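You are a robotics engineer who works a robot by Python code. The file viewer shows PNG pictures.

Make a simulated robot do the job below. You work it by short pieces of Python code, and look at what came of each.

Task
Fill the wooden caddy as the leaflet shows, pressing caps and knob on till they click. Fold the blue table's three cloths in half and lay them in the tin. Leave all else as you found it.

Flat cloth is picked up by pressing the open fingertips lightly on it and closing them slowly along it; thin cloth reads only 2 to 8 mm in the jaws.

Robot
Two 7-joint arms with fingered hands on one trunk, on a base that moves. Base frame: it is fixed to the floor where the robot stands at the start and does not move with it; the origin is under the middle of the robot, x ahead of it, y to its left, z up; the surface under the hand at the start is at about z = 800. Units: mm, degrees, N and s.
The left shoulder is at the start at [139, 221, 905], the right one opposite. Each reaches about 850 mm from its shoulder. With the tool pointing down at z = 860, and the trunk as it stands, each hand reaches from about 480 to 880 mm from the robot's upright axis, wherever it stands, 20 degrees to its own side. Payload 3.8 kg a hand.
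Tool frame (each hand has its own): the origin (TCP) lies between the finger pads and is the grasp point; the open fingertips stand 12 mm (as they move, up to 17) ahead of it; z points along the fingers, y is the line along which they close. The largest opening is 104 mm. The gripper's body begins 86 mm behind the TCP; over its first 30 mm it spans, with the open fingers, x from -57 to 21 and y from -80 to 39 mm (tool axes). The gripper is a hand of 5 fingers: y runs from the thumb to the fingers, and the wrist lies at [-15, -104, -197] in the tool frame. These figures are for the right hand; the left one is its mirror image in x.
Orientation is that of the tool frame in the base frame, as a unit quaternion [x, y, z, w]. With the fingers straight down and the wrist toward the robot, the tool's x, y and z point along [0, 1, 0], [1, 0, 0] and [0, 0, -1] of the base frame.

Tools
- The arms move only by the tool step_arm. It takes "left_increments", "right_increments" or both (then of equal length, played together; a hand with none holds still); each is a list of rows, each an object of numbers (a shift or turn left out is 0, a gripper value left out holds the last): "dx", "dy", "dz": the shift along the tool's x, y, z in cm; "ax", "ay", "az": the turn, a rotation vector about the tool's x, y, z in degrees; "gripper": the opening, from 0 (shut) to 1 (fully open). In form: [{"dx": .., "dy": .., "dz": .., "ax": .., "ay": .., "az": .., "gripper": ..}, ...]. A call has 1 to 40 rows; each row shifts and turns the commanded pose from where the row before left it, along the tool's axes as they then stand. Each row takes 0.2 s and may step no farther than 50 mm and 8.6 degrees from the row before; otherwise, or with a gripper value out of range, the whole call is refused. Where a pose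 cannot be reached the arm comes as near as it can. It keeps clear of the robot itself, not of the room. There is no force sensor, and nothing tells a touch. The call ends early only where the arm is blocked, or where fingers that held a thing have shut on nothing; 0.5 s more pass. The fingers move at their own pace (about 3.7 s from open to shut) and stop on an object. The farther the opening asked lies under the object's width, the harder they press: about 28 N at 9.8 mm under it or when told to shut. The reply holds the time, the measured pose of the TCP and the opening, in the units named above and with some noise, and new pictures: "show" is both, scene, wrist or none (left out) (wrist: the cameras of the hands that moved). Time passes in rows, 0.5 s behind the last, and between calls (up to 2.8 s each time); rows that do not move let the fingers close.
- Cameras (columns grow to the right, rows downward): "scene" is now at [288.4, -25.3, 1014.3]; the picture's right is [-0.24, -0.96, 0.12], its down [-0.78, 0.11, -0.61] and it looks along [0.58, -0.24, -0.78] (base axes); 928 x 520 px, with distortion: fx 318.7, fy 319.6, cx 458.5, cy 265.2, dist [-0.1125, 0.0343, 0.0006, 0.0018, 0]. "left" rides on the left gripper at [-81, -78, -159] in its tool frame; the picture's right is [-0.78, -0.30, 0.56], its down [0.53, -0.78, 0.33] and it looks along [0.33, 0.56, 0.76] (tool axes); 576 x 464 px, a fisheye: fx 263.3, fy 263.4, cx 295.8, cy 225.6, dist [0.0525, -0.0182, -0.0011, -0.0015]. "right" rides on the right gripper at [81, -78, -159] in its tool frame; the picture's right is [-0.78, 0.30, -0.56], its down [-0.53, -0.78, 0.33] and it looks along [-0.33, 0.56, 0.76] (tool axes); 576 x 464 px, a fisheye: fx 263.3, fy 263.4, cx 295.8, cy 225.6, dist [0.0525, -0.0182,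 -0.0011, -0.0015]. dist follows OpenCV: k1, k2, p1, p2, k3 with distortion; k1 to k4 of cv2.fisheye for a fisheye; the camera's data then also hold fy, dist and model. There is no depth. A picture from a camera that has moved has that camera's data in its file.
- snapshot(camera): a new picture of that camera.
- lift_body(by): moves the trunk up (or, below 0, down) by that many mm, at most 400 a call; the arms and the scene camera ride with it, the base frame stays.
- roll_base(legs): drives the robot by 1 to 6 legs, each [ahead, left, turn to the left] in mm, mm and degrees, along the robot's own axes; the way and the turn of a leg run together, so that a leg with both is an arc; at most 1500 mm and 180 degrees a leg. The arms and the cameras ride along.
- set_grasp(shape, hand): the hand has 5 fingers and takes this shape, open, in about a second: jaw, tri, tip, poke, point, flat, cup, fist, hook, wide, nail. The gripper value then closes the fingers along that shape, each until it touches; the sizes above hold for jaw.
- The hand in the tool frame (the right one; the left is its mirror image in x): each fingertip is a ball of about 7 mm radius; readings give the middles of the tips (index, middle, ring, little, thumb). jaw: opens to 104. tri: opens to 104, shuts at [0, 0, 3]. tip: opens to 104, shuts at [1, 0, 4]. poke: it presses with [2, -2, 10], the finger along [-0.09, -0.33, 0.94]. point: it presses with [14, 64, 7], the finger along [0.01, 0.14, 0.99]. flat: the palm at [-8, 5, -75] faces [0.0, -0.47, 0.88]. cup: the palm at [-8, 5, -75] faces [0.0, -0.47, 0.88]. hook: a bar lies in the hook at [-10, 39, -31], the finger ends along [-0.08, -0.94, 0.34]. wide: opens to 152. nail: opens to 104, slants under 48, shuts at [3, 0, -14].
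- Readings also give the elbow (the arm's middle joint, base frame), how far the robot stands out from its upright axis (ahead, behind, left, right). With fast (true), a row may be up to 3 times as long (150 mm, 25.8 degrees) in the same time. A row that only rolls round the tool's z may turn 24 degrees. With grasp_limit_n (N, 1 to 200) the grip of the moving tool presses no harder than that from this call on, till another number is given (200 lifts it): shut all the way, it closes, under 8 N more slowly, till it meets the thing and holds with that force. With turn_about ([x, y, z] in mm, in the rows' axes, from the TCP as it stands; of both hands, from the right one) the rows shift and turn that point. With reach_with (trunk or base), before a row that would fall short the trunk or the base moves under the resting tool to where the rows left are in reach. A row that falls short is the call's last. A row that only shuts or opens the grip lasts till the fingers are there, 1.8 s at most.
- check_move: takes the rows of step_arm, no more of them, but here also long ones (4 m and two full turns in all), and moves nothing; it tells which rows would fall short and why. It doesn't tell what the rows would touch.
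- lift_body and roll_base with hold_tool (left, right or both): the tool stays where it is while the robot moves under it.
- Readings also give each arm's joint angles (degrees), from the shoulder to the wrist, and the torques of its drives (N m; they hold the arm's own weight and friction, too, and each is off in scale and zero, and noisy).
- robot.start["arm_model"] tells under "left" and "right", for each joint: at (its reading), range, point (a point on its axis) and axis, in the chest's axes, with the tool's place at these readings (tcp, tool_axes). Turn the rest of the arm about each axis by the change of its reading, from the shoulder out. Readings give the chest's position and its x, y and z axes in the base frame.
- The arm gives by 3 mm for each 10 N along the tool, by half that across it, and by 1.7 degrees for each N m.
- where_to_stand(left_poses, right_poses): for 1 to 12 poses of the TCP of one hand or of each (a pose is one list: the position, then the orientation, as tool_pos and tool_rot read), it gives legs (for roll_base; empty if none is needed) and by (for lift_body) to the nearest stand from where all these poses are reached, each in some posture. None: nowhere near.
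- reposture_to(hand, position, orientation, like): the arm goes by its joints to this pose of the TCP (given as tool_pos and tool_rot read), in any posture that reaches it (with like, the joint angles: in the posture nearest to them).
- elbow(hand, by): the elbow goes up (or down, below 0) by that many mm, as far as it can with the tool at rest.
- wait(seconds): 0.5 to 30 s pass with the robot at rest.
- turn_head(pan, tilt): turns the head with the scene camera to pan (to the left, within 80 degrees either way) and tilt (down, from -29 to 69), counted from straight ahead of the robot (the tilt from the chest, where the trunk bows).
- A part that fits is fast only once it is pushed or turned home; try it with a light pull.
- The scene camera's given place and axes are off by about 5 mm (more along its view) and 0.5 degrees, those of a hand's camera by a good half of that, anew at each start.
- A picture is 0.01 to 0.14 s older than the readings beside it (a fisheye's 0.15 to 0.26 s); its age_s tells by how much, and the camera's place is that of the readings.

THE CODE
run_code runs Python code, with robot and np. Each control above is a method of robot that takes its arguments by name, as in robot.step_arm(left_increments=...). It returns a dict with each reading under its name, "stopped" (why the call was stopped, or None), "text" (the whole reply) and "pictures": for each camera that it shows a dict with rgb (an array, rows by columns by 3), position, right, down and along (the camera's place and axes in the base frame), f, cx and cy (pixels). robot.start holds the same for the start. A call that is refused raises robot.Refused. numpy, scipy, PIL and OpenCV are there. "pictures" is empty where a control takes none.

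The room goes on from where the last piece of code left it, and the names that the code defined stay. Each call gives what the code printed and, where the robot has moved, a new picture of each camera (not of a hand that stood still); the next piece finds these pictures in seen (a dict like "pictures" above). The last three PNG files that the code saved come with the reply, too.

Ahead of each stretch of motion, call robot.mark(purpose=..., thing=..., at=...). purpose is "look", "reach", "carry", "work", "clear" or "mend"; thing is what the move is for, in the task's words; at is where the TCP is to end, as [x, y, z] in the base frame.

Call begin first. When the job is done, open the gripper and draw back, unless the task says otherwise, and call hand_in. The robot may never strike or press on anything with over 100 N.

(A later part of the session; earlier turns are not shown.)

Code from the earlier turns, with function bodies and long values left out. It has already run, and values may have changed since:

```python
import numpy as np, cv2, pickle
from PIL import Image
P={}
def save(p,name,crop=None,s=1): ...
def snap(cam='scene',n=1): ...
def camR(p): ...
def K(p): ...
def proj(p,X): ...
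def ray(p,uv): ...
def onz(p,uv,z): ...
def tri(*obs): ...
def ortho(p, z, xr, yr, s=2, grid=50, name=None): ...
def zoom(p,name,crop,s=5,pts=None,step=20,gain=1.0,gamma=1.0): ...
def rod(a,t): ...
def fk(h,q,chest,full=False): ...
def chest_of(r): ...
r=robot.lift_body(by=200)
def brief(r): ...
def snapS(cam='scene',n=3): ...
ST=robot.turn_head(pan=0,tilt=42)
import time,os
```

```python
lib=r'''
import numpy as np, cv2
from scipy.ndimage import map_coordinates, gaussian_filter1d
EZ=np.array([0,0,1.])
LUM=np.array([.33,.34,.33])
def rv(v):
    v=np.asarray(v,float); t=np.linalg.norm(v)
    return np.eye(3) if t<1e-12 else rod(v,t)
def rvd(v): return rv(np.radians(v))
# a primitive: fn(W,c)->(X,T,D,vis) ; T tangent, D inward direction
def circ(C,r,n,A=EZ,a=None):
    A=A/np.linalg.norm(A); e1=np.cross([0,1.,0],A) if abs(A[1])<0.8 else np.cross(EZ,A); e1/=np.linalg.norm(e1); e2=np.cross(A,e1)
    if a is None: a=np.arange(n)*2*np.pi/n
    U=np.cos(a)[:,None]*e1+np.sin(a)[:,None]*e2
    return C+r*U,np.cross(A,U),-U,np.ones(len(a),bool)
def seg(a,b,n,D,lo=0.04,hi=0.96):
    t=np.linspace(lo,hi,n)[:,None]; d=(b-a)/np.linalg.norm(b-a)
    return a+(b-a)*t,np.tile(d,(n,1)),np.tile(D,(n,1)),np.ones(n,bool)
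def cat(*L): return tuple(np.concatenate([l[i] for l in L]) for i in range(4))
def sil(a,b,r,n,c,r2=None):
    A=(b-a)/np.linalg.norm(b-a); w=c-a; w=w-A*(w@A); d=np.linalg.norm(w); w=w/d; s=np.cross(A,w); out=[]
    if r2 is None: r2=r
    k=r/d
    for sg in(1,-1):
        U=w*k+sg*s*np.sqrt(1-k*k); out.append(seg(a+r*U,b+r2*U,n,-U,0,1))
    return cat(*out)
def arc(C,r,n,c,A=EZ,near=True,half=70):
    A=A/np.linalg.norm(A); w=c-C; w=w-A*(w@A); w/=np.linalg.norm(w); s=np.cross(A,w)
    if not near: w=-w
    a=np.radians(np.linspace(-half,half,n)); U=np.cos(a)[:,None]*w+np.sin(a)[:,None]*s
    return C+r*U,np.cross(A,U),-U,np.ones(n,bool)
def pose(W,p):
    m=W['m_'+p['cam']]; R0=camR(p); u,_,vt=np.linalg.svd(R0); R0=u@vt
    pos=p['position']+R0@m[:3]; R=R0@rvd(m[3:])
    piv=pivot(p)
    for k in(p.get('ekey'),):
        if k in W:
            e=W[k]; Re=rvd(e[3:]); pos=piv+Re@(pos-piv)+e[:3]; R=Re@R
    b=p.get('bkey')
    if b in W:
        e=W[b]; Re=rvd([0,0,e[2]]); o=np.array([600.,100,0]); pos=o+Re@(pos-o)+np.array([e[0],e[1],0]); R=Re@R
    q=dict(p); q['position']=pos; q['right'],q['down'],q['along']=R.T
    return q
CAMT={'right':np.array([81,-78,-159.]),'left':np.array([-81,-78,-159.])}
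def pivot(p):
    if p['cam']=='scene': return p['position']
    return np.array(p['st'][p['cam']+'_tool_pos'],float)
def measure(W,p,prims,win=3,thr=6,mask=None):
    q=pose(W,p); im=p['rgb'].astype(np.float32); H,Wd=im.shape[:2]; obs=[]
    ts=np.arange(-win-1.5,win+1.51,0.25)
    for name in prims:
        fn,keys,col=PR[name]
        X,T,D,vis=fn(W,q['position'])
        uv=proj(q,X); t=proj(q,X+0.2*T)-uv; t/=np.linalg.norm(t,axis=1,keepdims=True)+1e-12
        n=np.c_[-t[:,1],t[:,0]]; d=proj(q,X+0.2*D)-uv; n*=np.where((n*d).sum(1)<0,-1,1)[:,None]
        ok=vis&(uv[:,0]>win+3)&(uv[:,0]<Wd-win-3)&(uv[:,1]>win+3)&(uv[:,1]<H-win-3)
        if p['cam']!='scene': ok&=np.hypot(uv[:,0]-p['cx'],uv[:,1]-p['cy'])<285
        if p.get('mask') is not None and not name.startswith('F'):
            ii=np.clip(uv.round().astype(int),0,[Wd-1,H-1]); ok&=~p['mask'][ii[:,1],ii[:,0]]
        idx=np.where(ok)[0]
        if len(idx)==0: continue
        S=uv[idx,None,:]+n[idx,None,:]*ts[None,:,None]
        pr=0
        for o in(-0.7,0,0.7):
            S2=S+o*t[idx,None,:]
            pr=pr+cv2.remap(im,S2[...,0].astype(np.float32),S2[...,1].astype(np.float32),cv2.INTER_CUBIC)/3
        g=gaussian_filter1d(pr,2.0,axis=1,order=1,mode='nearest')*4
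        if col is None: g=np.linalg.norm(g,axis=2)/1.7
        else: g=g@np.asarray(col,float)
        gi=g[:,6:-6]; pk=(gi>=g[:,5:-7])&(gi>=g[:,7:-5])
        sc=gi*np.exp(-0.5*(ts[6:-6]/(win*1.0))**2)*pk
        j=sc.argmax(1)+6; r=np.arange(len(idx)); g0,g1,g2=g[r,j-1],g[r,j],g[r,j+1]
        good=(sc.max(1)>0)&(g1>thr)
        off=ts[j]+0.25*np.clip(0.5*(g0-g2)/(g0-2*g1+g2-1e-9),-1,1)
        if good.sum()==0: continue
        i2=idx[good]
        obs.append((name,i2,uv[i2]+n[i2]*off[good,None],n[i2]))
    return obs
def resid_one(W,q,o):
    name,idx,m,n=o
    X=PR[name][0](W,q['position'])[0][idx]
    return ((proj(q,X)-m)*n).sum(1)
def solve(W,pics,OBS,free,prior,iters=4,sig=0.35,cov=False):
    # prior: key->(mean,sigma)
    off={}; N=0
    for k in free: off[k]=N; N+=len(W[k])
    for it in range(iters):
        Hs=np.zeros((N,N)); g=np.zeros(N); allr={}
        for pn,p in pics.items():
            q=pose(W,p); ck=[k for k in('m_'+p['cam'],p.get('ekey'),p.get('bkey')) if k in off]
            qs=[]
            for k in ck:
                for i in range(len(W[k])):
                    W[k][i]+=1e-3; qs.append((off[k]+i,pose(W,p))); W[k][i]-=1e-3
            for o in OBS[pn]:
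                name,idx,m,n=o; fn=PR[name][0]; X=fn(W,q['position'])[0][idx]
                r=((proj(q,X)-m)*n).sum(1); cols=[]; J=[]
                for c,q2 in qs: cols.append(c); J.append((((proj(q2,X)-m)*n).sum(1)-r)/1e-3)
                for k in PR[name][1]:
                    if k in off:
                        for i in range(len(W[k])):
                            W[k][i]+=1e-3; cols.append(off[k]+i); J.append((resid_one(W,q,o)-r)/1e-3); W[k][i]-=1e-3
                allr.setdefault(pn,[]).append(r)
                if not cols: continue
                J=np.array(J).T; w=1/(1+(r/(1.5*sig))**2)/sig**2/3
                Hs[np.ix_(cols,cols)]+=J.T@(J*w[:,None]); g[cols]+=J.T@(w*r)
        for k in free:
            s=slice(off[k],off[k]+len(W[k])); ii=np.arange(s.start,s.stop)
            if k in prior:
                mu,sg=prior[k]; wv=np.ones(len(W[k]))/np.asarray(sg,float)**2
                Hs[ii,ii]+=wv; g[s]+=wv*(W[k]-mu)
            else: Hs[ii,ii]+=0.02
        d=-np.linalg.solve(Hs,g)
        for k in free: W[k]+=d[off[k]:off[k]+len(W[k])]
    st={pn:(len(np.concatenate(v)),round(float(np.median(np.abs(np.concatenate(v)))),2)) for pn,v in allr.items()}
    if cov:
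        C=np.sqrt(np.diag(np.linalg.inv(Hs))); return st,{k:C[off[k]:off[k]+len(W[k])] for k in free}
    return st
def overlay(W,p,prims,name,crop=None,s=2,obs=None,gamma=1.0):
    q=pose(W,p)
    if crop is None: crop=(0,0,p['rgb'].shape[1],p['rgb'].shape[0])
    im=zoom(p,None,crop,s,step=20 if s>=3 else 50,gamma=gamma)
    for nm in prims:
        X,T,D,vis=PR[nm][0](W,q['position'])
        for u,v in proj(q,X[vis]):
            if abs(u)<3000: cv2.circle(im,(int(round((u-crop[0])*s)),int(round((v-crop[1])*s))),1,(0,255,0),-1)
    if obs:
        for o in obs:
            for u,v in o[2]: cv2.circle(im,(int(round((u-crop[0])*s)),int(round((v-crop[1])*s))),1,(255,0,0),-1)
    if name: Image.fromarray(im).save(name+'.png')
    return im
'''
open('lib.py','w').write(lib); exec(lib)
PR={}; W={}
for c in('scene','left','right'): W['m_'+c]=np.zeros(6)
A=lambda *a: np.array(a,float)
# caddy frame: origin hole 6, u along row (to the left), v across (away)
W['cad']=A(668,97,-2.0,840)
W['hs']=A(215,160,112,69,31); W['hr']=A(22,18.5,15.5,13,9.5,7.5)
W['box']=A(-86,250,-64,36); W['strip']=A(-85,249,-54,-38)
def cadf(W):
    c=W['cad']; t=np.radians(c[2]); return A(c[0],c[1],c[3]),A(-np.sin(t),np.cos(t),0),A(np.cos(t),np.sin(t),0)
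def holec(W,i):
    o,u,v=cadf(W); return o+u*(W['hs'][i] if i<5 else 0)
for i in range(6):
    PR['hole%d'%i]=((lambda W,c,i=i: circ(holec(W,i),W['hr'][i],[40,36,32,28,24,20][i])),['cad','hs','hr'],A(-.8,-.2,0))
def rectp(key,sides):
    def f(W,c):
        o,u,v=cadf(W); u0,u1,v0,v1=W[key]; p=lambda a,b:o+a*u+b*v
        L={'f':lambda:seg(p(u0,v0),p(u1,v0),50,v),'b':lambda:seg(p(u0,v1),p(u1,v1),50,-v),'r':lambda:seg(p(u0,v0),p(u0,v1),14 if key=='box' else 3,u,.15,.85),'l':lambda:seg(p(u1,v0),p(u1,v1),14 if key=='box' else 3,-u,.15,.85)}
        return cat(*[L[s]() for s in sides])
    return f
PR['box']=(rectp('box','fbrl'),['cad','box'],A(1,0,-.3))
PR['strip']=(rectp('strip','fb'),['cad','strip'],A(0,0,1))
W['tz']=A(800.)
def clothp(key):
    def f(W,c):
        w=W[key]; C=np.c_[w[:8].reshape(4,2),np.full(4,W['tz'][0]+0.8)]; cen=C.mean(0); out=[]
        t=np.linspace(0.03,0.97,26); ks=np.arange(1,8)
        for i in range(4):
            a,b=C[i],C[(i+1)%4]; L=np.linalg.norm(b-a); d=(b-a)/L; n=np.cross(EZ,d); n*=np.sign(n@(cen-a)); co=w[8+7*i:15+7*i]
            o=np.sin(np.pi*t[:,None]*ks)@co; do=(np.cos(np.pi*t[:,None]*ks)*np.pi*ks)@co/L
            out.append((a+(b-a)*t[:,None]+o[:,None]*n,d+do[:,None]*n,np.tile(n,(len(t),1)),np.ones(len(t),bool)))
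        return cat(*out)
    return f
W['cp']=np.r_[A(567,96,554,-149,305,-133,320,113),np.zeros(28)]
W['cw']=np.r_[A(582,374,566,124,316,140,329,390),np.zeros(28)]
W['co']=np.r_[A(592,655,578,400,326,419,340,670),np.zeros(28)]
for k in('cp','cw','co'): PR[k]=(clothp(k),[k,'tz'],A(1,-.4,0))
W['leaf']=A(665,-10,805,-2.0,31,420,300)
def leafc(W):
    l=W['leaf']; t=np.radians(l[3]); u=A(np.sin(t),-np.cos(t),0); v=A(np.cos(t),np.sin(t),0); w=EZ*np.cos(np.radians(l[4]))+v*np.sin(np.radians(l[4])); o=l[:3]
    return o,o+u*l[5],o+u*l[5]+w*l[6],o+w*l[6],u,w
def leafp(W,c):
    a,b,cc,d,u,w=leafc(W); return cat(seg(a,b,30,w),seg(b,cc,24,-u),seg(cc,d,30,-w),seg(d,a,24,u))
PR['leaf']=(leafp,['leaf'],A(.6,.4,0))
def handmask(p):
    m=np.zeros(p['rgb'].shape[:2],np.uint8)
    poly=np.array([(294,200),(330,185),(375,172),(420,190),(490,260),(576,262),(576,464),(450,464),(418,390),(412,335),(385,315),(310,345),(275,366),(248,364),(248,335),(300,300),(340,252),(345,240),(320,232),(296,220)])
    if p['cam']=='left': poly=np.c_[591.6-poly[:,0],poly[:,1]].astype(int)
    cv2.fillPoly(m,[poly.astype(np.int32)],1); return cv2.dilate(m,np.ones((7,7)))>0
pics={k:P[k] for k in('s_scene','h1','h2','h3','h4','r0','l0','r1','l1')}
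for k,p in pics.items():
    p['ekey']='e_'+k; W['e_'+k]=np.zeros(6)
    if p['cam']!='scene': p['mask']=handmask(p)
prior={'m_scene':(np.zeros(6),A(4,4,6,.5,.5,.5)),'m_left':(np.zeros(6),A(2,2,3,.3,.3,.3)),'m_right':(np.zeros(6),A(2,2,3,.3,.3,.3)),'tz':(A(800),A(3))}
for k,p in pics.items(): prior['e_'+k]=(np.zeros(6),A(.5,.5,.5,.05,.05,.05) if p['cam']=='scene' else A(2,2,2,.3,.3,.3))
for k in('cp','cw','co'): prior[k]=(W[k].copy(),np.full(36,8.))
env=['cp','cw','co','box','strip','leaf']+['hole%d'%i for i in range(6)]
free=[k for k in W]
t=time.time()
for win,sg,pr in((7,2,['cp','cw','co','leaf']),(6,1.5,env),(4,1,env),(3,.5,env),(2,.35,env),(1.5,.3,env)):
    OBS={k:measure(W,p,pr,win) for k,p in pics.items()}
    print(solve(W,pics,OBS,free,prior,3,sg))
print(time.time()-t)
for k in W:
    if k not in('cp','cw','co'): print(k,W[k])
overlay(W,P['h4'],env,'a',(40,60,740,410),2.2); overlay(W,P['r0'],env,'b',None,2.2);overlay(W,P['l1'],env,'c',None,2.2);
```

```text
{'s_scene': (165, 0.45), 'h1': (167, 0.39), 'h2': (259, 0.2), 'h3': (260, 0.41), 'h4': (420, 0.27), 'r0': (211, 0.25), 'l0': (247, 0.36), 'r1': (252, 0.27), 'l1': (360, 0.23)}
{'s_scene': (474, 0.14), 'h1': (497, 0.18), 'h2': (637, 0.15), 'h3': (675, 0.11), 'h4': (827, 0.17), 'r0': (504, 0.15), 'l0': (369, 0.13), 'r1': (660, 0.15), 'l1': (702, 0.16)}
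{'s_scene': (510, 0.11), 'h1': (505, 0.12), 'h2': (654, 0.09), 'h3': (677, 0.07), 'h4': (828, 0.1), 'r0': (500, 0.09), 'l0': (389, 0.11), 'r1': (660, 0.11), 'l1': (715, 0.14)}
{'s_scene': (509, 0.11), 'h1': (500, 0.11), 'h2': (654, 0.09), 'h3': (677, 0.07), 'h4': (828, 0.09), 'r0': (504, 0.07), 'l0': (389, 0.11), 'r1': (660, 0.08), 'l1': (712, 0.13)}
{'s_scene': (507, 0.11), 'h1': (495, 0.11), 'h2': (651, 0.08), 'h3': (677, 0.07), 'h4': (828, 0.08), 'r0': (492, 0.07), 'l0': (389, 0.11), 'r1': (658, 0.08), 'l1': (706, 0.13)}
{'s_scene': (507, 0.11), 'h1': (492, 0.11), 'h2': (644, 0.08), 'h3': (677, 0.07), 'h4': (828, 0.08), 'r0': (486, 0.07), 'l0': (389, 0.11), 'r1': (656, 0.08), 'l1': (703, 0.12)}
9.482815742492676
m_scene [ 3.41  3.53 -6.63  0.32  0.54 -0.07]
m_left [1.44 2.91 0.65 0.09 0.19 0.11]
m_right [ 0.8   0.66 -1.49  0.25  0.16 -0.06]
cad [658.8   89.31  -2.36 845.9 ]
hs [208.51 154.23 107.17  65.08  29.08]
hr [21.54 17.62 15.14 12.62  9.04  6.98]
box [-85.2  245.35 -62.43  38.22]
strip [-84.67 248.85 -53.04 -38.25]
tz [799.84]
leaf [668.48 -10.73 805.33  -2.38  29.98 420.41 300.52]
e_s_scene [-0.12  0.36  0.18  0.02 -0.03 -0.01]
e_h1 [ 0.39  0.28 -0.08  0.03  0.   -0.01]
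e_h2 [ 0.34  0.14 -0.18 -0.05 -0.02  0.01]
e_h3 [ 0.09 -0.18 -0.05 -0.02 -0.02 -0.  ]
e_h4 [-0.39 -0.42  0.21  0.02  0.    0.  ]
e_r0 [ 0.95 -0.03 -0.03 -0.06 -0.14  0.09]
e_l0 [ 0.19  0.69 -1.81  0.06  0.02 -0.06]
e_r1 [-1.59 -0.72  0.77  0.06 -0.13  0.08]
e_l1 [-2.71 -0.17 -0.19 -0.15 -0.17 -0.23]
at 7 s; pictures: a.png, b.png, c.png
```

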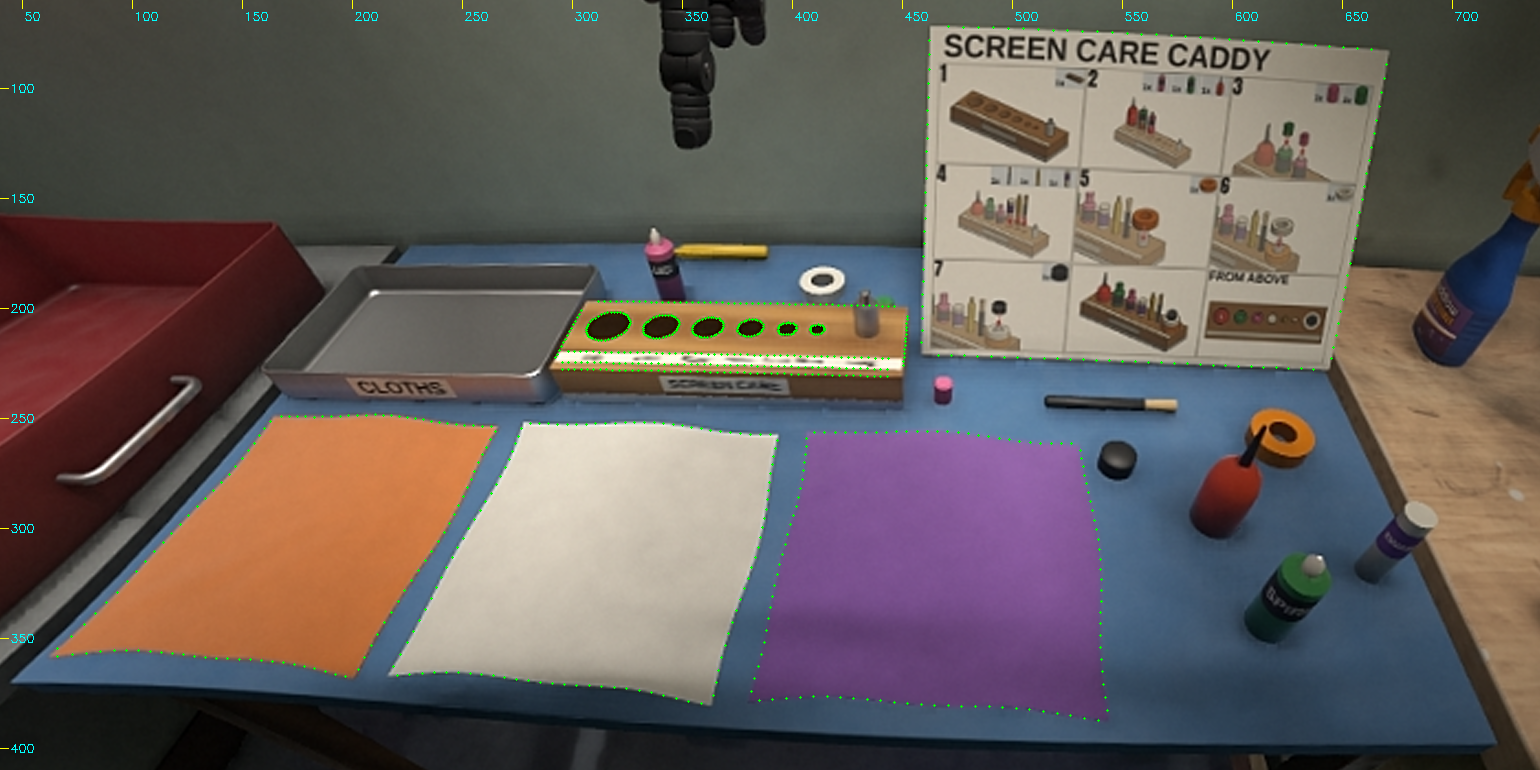

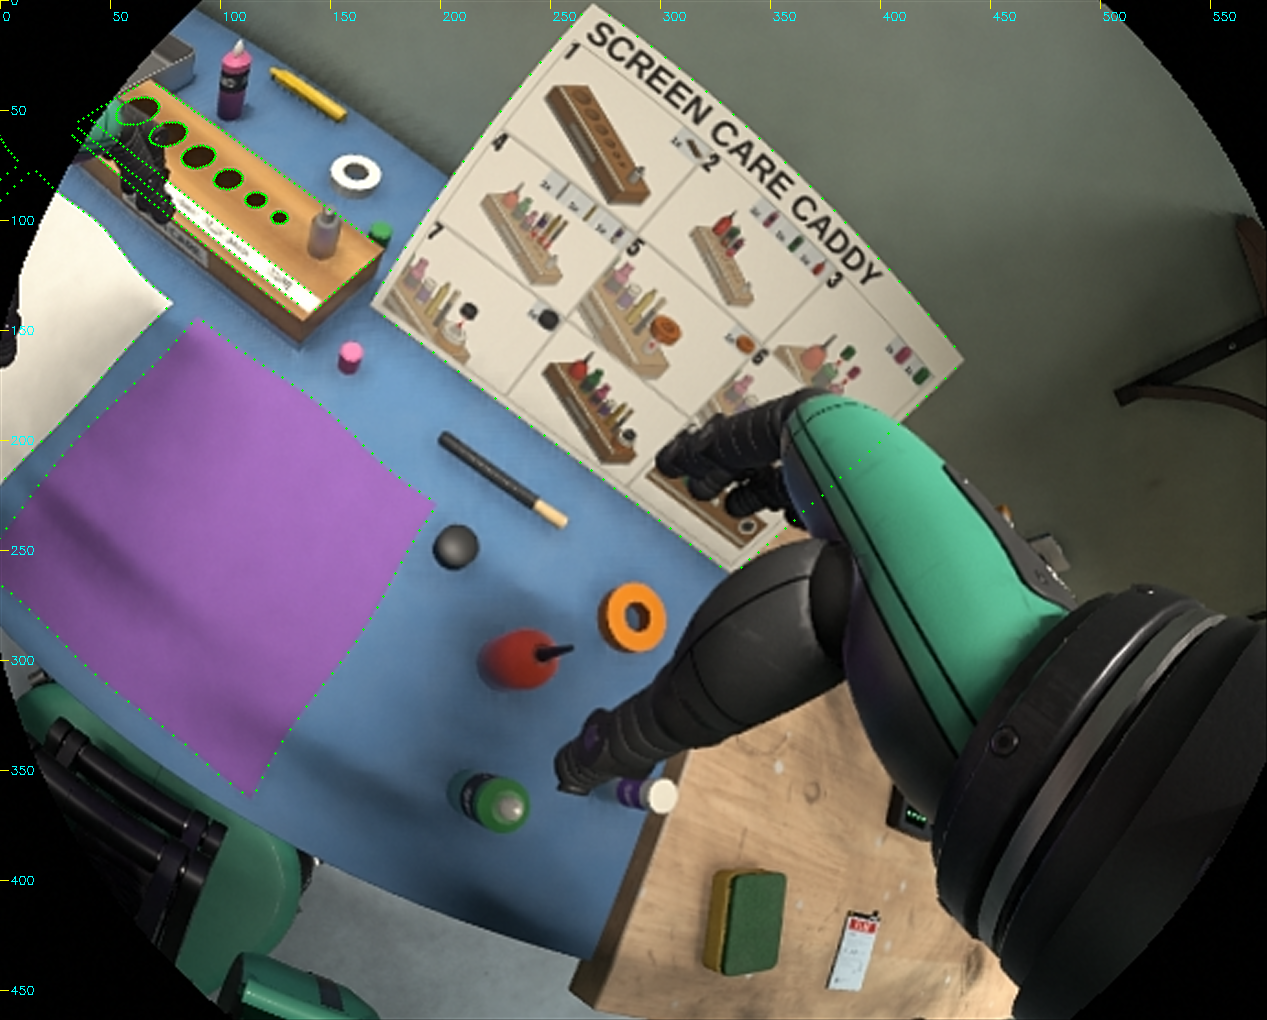

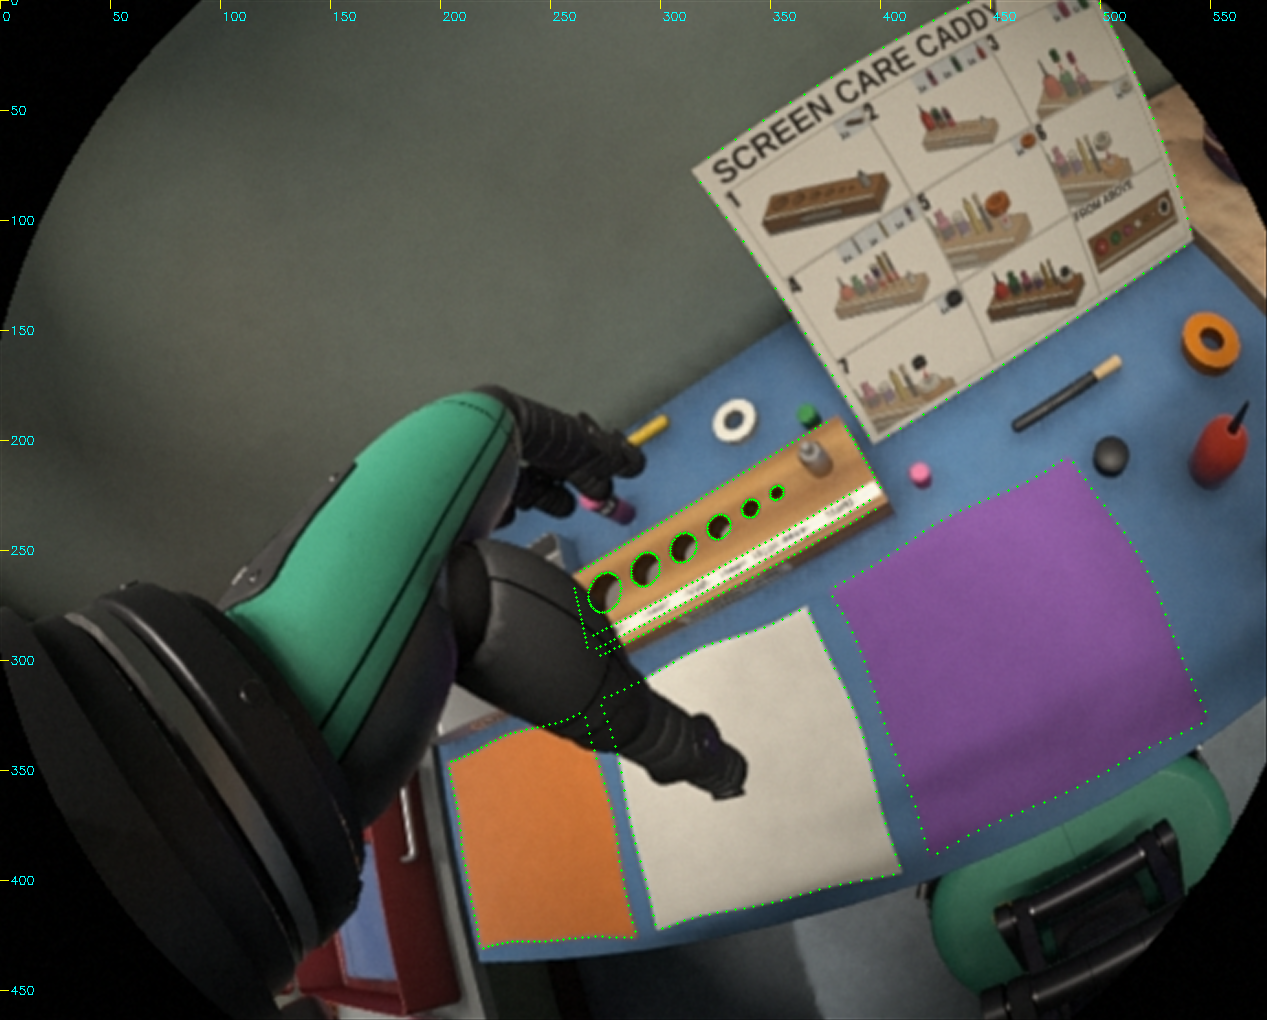

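```python
Q={k:pose(W,p) for k,p in pics.items()}
zoom(P['s_scene'],'a',(560,120,800,335),5.5)
zoom(P['h1'],'b',(430,335,680,470),6)
zoom(P['s_scene'],'c',(40,0,400,175),4.2)
```

```text
at 7 s; pictures: a.png, b.png, c.png
```

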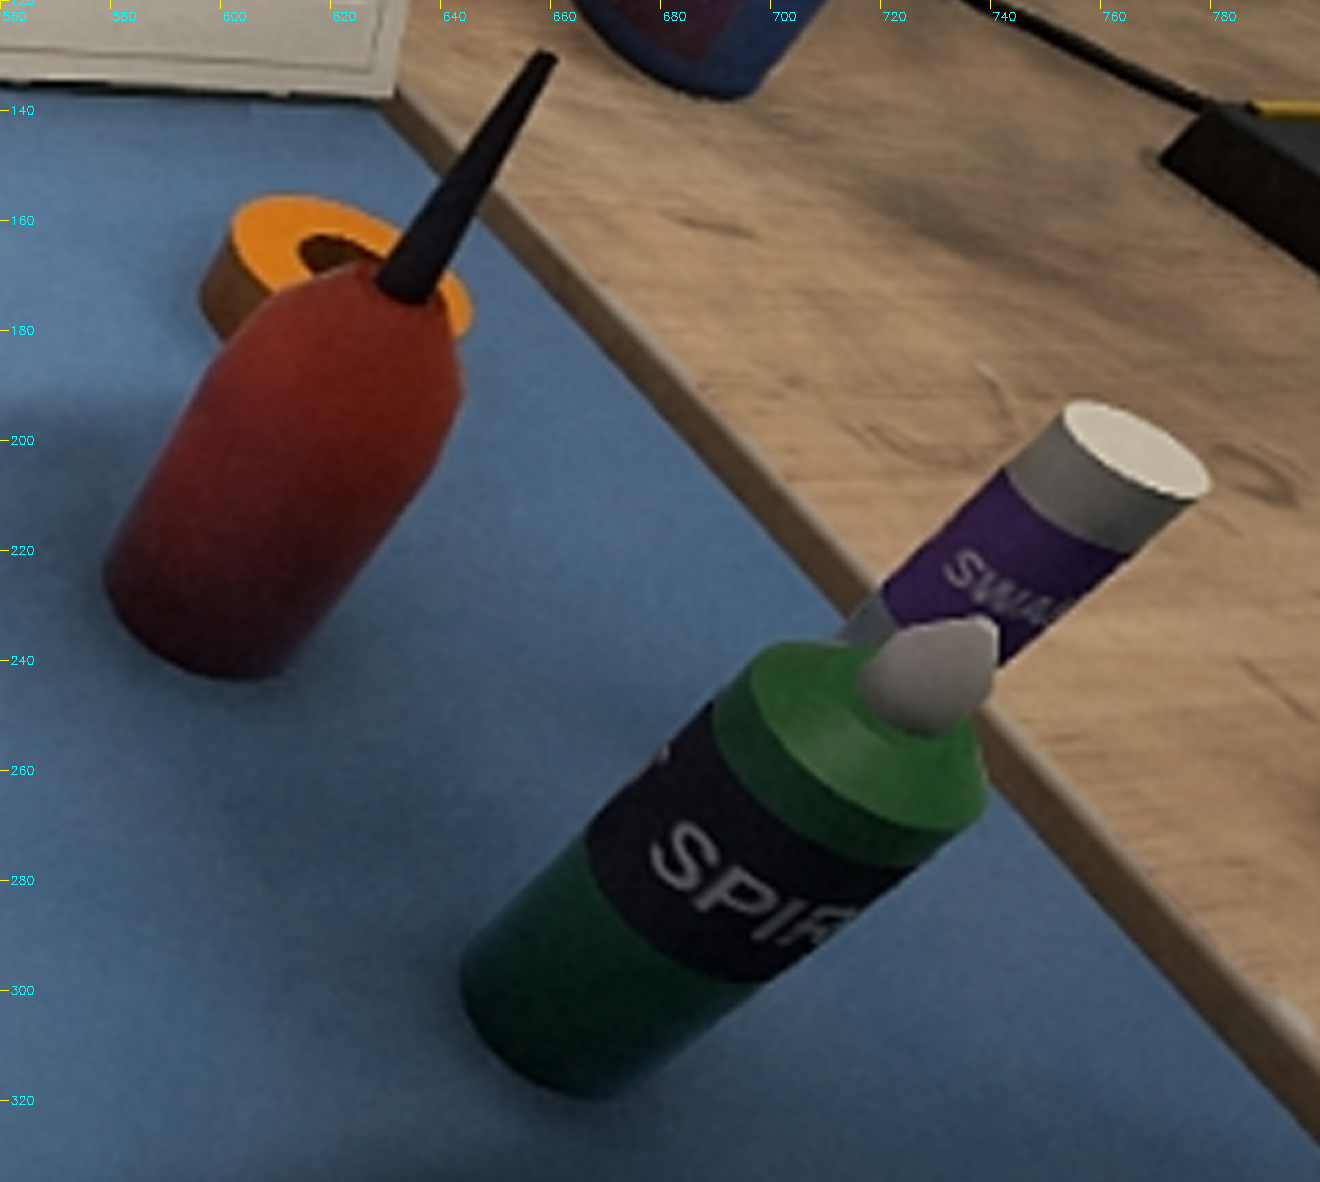

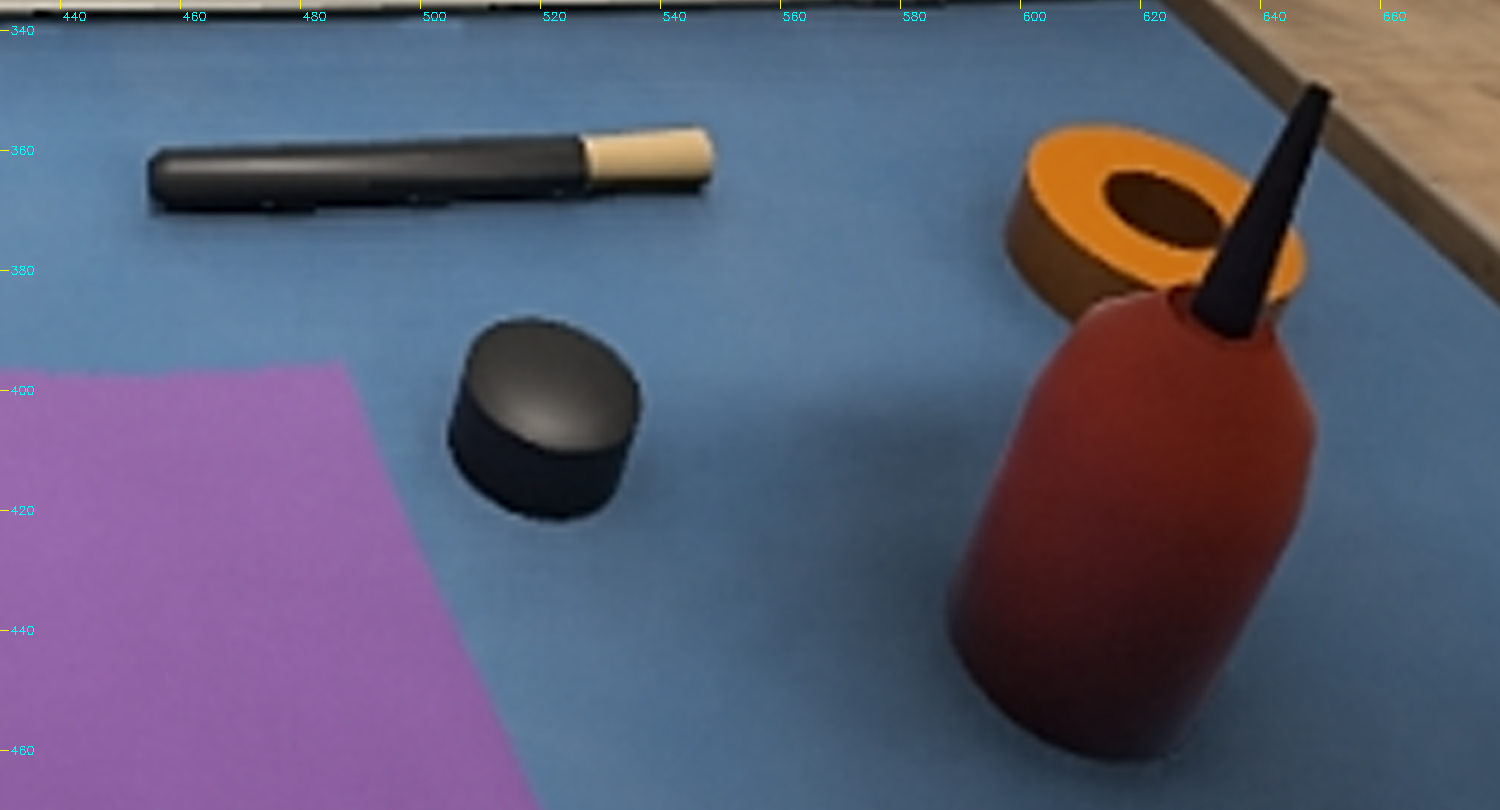

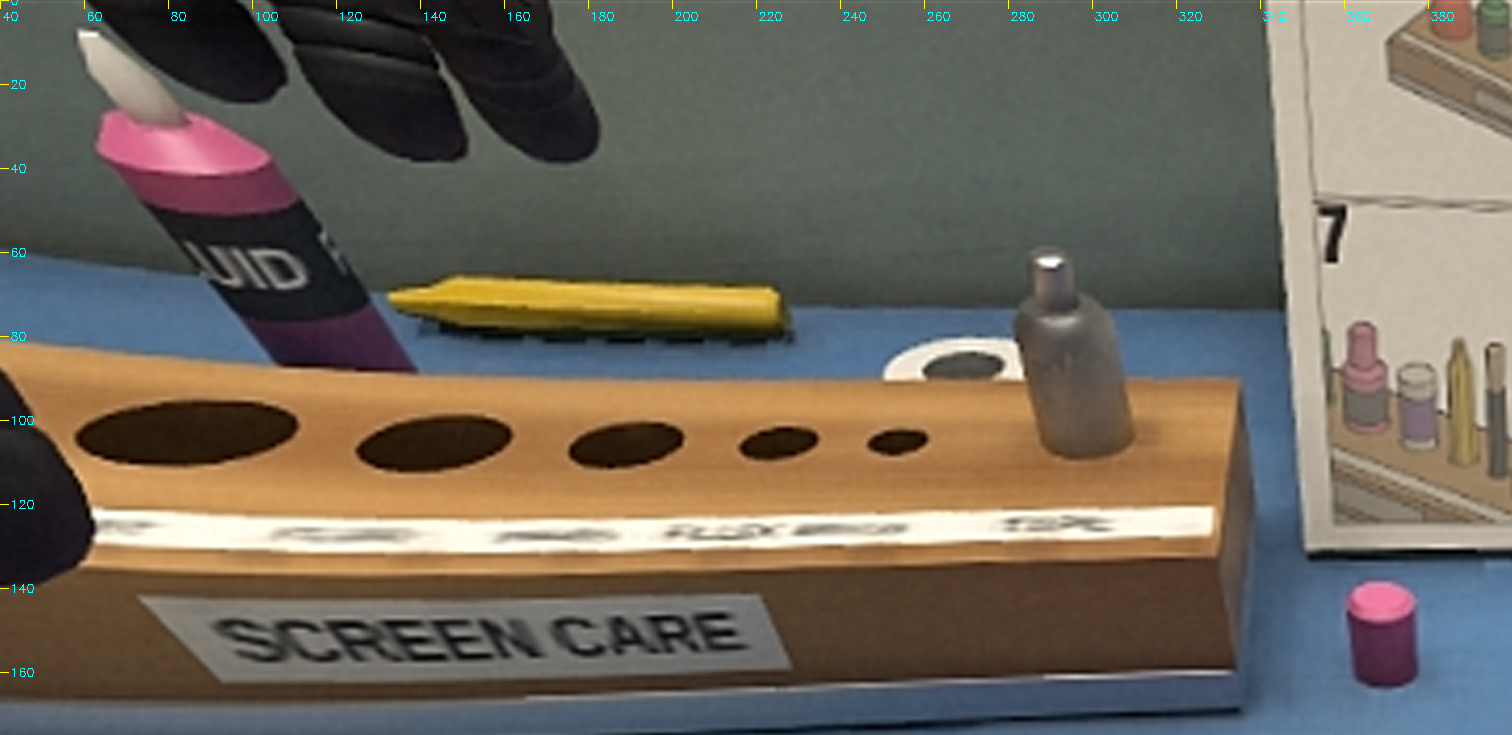

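```python
def BA(W,n):
    o=W['o_'+n]; return o[:3],o[3:]/np.linalg.norm(o[3:])
def facing(C,Ax,c): return (c-C)@Ax>0
def topc(C,r,n,c,Ax):
    return circ(C,r,n,Ax) if facing(C,Ax,c) else arc(C,r,n,c,Ax,True,80)
def botc(C,r,n,c,Ax):
    return arc(C,r,n,c,Ax,True,75)
OBJ={}
def addobj(n,kind,B,Ax,shape):
    W['o_'+n]=np.r_[A(*B),100*A(*Ax)/np.linalg.norm(Ax)]; W['s_'+n]=A(*shape); ks=['o_'+n,'s_'+n]; L=[]
    def reg(suf,f,col=None):
        def g(W,c):
            B,Ax=BA(W,n); return f(B,Ax,W['s_'+n],c)
        PR[n+'_'+suf]=(g,ks,col); L.append(n+'_'+suf)
    if kind in('cyl','ring'):
        reg('sil',lambda B,X,s,c:sil(B+X*2,B+X*(s[1]-2),s[0],8 if shape[1]<40 else 20,c))
        reg('top',lambda B,X,s,c:topc(B+X*s[1],s[0],32,c,X) if shape[0]>12 else arc(B+X*s[1],s[0],20,c,X,False,85))
        reg('bot',lambda B,X,s,c:botc(B,s[0],14,c,X))
        if kind=='ring': reg('in',lambda B,X,s,c:circ(B+X*s[1],s[2],24,X))
    if kind=='bottle':
        reg('sil',lambda B,X,s,c:sil(B+X*3,B+X*(s[1]-2),s[0],22,c))
        reg('sh',lambda B,X,s,c:arc(B+X*s[1],s[0],18,c,X))
        reg('l0',lambda B,X,s,c:arc(B+X*s[2],s[0],14,c,X))
        reg('l1',lambda B,X,s,c:arc(B+X*s[3],s[0],14,c,X))
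        reg('bot',lambda B,X,s,c:botc(B,s[0],14,c,X))
        reg('nk',lambda B,X,s,c:cat(arc(B+X*s[5],s[4],10,c,X),sil(B+X*(s[5]+1),B+X*(s[5]+6),s[4],4,c)))
    if kind=='blower':
        reg('sil',lambda B,X,s,c:sil(B+X*5,B+X*44,s[0],22,c))
        reg('noz',lambda B,X,s,c:sil(B+X*88,B+X*115,s[1],14,c,s[2]))
        reg('bot',lambda B,X,s,c:botc(B,s[3],14,c,X))
    if kind=='pen':
        reg('sil',lambda B,X,s,c:sil(B+X*4,B+X*(s[1]-4),s[0],26,c))
        def end(B,X,s,c):
            return arc(B,s[0],7,c,X,not facing(B,-X,c),55)[:2]+(np.tile(X,(7,1)),np.ones(7,bool))
        reg('bot',end)
    if kind=='post':
        reg('sil',lambda B,X,s,c:sil(B+X*2,B+X*(s[1]-4),s[0],12,c))
        reg('bot',lambda B,X,s,c:botc(B,s[0],14,c,X))
        reg('pin',lambda B,X,s,c:sil(B+X*(s[1]+3),B+X*(s[1]+10),s[2],5,c))
    OBJ[n]=L
Z=(0,0,1)
for nm,ob in dict(blowertip=[(Q['s_scene'],(658.5,130)),(Q['r0'],(260,294.2)),(Q['h1'],(650,349.5))],
  blowerneck=[(Q['s_scene'],(634,171)),(Q['r0'],(246.5,297))],
  greentip=[(Q['s_scene'],(739.5,233.3)),(Q['r0'],(235,368.2))],
  swabtop=[(Q['s_scene'],(766.6,201.8)),(Q['r0'],(300.8,361.7))],
  orange=[(Q['h1'],(624.3,369.8)),(Q['r0'],(289.5,280))],
  knob=[(Q['h1'],(522,399.3)),(Q['r0'],(207.7,248))],
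  pinktip=[(Q['s_scene'],(61,7.8)),(Q['r0'],(109.3,18)),(Q['h2'],(524.3,121.5))],
  posttop=[(Q['r0'],(149.5,95)),(Q['s_scene'],(290,61.5)),(Q['h2'],(687,142))],
  pinkcap=[(Q['r0'],(159.6,159.5)),(Q['l0'],(393.9,157)),(Q['h2'],(762,231.5))],
  greencap=[(Q['r0'],(173.2,104.2)),(Q['l0'],(325,131.8)),(Q['l1'],(366.3,188.2))],
  white=[(Q['r0'],(161.6,78)),(Q['l0'],(286.4,143)),(Q['h2'],(638.7,162.5))],
  fluxtip=[(Q['r0'],(122.6,31.7)),(Q['s_scene'],(132.5,71.3))],
  fluxend=[(Q['r0'],(156,52.5)),(Q['s_scene'],(226,73.5)),(Q['l0'],(252,147.5))],
  brushend=[(Q['r0'],(200.5,198)),(Q['h1'],(455,364.5))],
  brushmid=[(Q['r0'],(243.3,228.7)),(Q['h1'],(527.5,361.7))],
  brushtip=[(Q['r0'],(256.5,238)),(Q['h1'],(548.3,360.7))]).items(): print(nm,tri(*ob))
```

```text
blowertip (array([ 469.61, -256.47,  917.53]), [[0.7, -0.2], [0.0, -0.2], [-0.4, 0.3]])
blowerneck (array([ 468.93, -255.43,  877.63]), [[-0.5, -0.2], [0.1, 0.3]])
greentip (array([ 372.39, -271.13,  895.73]), [[-0.1, -0.1], [0.0, 0.1]])
swabtop (array([ 415.29, -372.08,  881.84]), [[-0.3, -0.1], [0.0, 0.2]])
orange (array([ 552.69, -339.27,  819.21]), [[-0.4, -0.2], [0.0, 0.3]])
knob (array([ 526.48, -181.78,  817.2 ]), [[0.1, 0.1], [-0.0, -0.1]])
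pinktip (array([766.94, 265.4 , 891.47]), [[-0.2, -0.9], [0.1, 0.2], [-0.4, 0.3]])
posttop (array([656.3 ,  41.25, 891.31]), [[0.1, -0.2], [-0.7, -0.5], [0.5, 0.7]])
pinkcap (array([610.4 , -30.96, 821.92]), [[-0.0, 0.0], [-0.1, -0.0], [0.2, 0.1]])
greencap (array([729.92,  28.12, 823.03]), [[-0.3, 0.1], [-0.2, 0.2], [0.1, -0.4]])
white (array([780.94,  98.25, 814.6 ]), [[-0.1, 0.1], [-0.3, -0.1], [0.2, 0.2]])
fluxtip (array([845.84, 288.93, 810.36]), [[-0.1, -0.1], [0.3, 0.1]])
fluxend (array([846.74, 170.9 , 810.12]), [[0.2, -0.1], [-0.3, -0.3], [0.3, 0.4]])
brushend (array([ 602.89, -127.58,  805.89]), [[-0.1, -0.2], [0.2, 0.1]])
brushmid (array([ 596.74, -222.3 ,  808.59]), [[0.1, 0.4], [-0.5, -0.3]])
brushtip (array([ 595.25, -252.15,  808.88]), [[0.1, 0.4], [-0.5, -0.3]])
at 7 s; pictures: none, as the robot has not moved
```

```python
addobj('blower','blower',(469,-256,800),Z,(20,4.3,2.2,17))
addobj('green','bottle',(372.4,-271,800),Z,(16,70,36,62,6.5,78))
addobj('pink','bottle',(767,265.4,800),Z,(13.5,66,34,58,5,74))
addobj('swabs','cyl',(415.3,-372,800),Z,(11,82))
addobj('orange','ring',(552.7,-339.3,800),Z,(28,19,12))
addobj('white','ring',(781,98.3,800),Z,(25,14,12))
addobj('knob','cyl',(526.5,-181.8,800),Z,(15,16))
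addobj('pcap','cyl',(610.4,-31,800),Z,(9,22))
addobj('gcap','cyl',(730,28,800),Z,(10,23))
addobj('post','post',(656.5,41.3,846),Z,(10.5,33,4))
addobj('flux','pen',(846.7,171,807.5),(-0.01,1,0),(7.5,100))
addobj('brush','pen',(602.9,-127.6,806),(-0.06,-1,0),(5.5,95))
def fitobj(n,pk,free_o=A(5,5,.01,.01,.01,.01),shape=True,wins=(2.5,2,1.5,1.2),thr=3,prims=None,show=True):
    pp={k:P[k] for k in pk}; o0=W['o_'+n].copy(); s0=W['s_'+n].copy()
    fr=['o_'+n]+(['s_'+n] if shape else [])
    for win in wins:
        ob={k:measure(W,p,prims or OBJ[n],win,thr) for k,p in pp.items()}
        st,cv=solve(W,pp,ob,fr,{'o_'+n:(o0,free_o),'s_'+n:(s0,np.full(len(s0),3.))},3,max(.25,win/5),True)
    if show: print(n,W['o_'+n],W['s_'+n],st,cv['o_'+n])
    return ob
for n,pk in dict(blower=['s_scene','h1','h4','r0','r1','l1'],green=['s_scene','h4','r0','r1'],pink=['s_scene','h2','h3','h4','r0','r1'],swabs=['s_scene','h1','h4','r1'],orange=['h4','r0','r1','l1'],white=['r0','l0','r1','l1','h3','h4'],knob=['s_scene','h1','h4','r0','l0'],pcap=['s_scene','h1','h2','r0','l0','h3'],gcap=['r0','r1','l1'],post=['s_scene','h1','h2','h3','r0','l0']).items(): fitobj(n,pk)
fitobj('flux',['s_scene','h3','h4','r0','r1','l0'],A(5,5,3,3,.01,3));fitobj('brush',['s_scene','h1','h4','r0','r1','l0','l1'],A(5,5,3,3,.01,3))
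allo=sum(OBJ.values(),[])
overlay(W,P['s_scene'],allo,'a',(430,120,800,335),4);overlay(W,P['r0'],allo,'b',(80,0,220,180),7);overlay(W,P['s_scene'],allo,'c',(40,0,400,175),4.2);
```

```text
blower [ 468.92 -255.8   800.     -0.     -0.    100.  ] [20.4   3.78  1.86 19.38] {'s_scene': (86, 0.19), 'h1': (85, 0.17), 'h4': (86, 0.1), 'r0': (85, 0.27), 'r1': (86, 0.07), 'l1': (86, 0.17)} [0.12 0.15 0.01 0.01 0.01 0.01]
green [ 372.3  -271.26  800.     -0.      0.    100.  ] [17.02 74.45 37.25 66.29  5.26 77.58] {'s_scene': (105, 0.15), 'h4': (116, 0.11), 'r0': (112, 0.22), 'r1': (121, 0.26)} [0.05 0.11 0.01 0.01 0.01 0.01]
pink [765.93 265.51 800.    -0.    -0.   100.  ] [14.12 69.76 37.7  61.59  4.87 75.63] {'s_scene': (103, 0.19), 'h2': (107, 0.13), 'h3': (115, 0.19), 'h4': (111, 0.16), 'r0': (121, 0.19), 'r1': (117, 0.17)} [0.18 0.11 0.01 0.01 0.01 0.01]
swabs [ 416.01 -373.92  800.      0.      0.    100.  ] [12.02 81.38] {'s_scene': (53, 0.12), 'h1': (60, 0.2), 'h4': (70, 0.22), 'r1': (42, 0.24)} [0.09 0.22 0.01 0.01 0.01 0.01]
orange [ 553.63 -340.27  800.     -0.      0.    100.  ] [28.91 17.79 12.53] {'h4': (83, 0.12), 'r0': (85, 0.1), 'r1': (86, 0.14), 'l1': (84, 0.13)} [0.13 0.15 0.01 0.01 0.01 0.01]
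white [782.83  98.81 800.    -0.    -0.   100.  ] [25.13 13.7  12.32] {'r0': (85, 0.11), 'l0': (81, 0.15), 'r1': (86, 0.13), 'l1': (86, 0.16), 'h3': (86, 0.1), 'h4': (82, 0.11)} [0.2  0.09 0.01 0.01 0.01 0.01]
knob [ 527.91 -182.41  800.     -0.      0.    100.  ] [15.82 16.79] {'s_scene': (62, 0.07), 'h1': (62, 0.1), 'h4': (62, 0.1), 'r0': (62, 0.12), 'l0': (62, 0.12)} [0.09 0.07 0.01 0.01 0.01 0.01]
pcap [610.94 -31.   800.    -0.    -0.   100.  ] [ 8.69 21.61] {'s_scene': (49, 0.11), 'h1': (50, 0.14), 'h2': (50, 0.17), 'r0': (49, 0.16), 'l0': (49, 0.14), 'h3': (50, 0.08)} [0.11 0.05 0.01 0.01 0.01 0.01]
gcap [732.64  28.55 800.    -0.    -0.   100.  ] [10.33 19.85] {'r0': (48, 0.15), 'r1': (50, 0.11), 'l1': (50, 0.14)} [0.3  0.14 0.01 0.01 0.01 0.01]
post [657.01  41.29 846.    -0.    -0.   100.  ] [11.88 33.    5.18] {'s_scene': (48, 0.12), 'h1': (47, 0.1), 'h2': (47, 0.1), 'h3': (48, 0.06), 'r0': (48, 0.07), 'l0': (46, 0.1)} [0.13 0.04 0.01 0.01 0.01 0.01]
flux [844.74 173.09 808.25   3.72  99.99  -0.12] [  8.84 100.06] {'s_scene': (58, 0.23), 'h3': (58, 0.08), 'h4': (59, 0.19), 'r0': (54, 0.15), 'r1': (54, 0.18), 'l0': (46, 0.38)} [0.54 0.26 0.35 0.96 0.01 0.6 ]
brush [ 602.43 -128.12  805.38   -3.95  -99.82   -0.08] [ 6.47 95.01] {'s_scene': (59, 0.34), 'h1': (59, 0.17), 'h4': (59, 0.19), 'r0': (59, 0.12), 'r1': (59, 0.09), 'l0': (59, 0.19), 'l1': (59, 0.05)} [0.25 0.14 0.3  0.46 0.01 0.54]
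at 7 s; pictures: a.png, b.png, c.png
```

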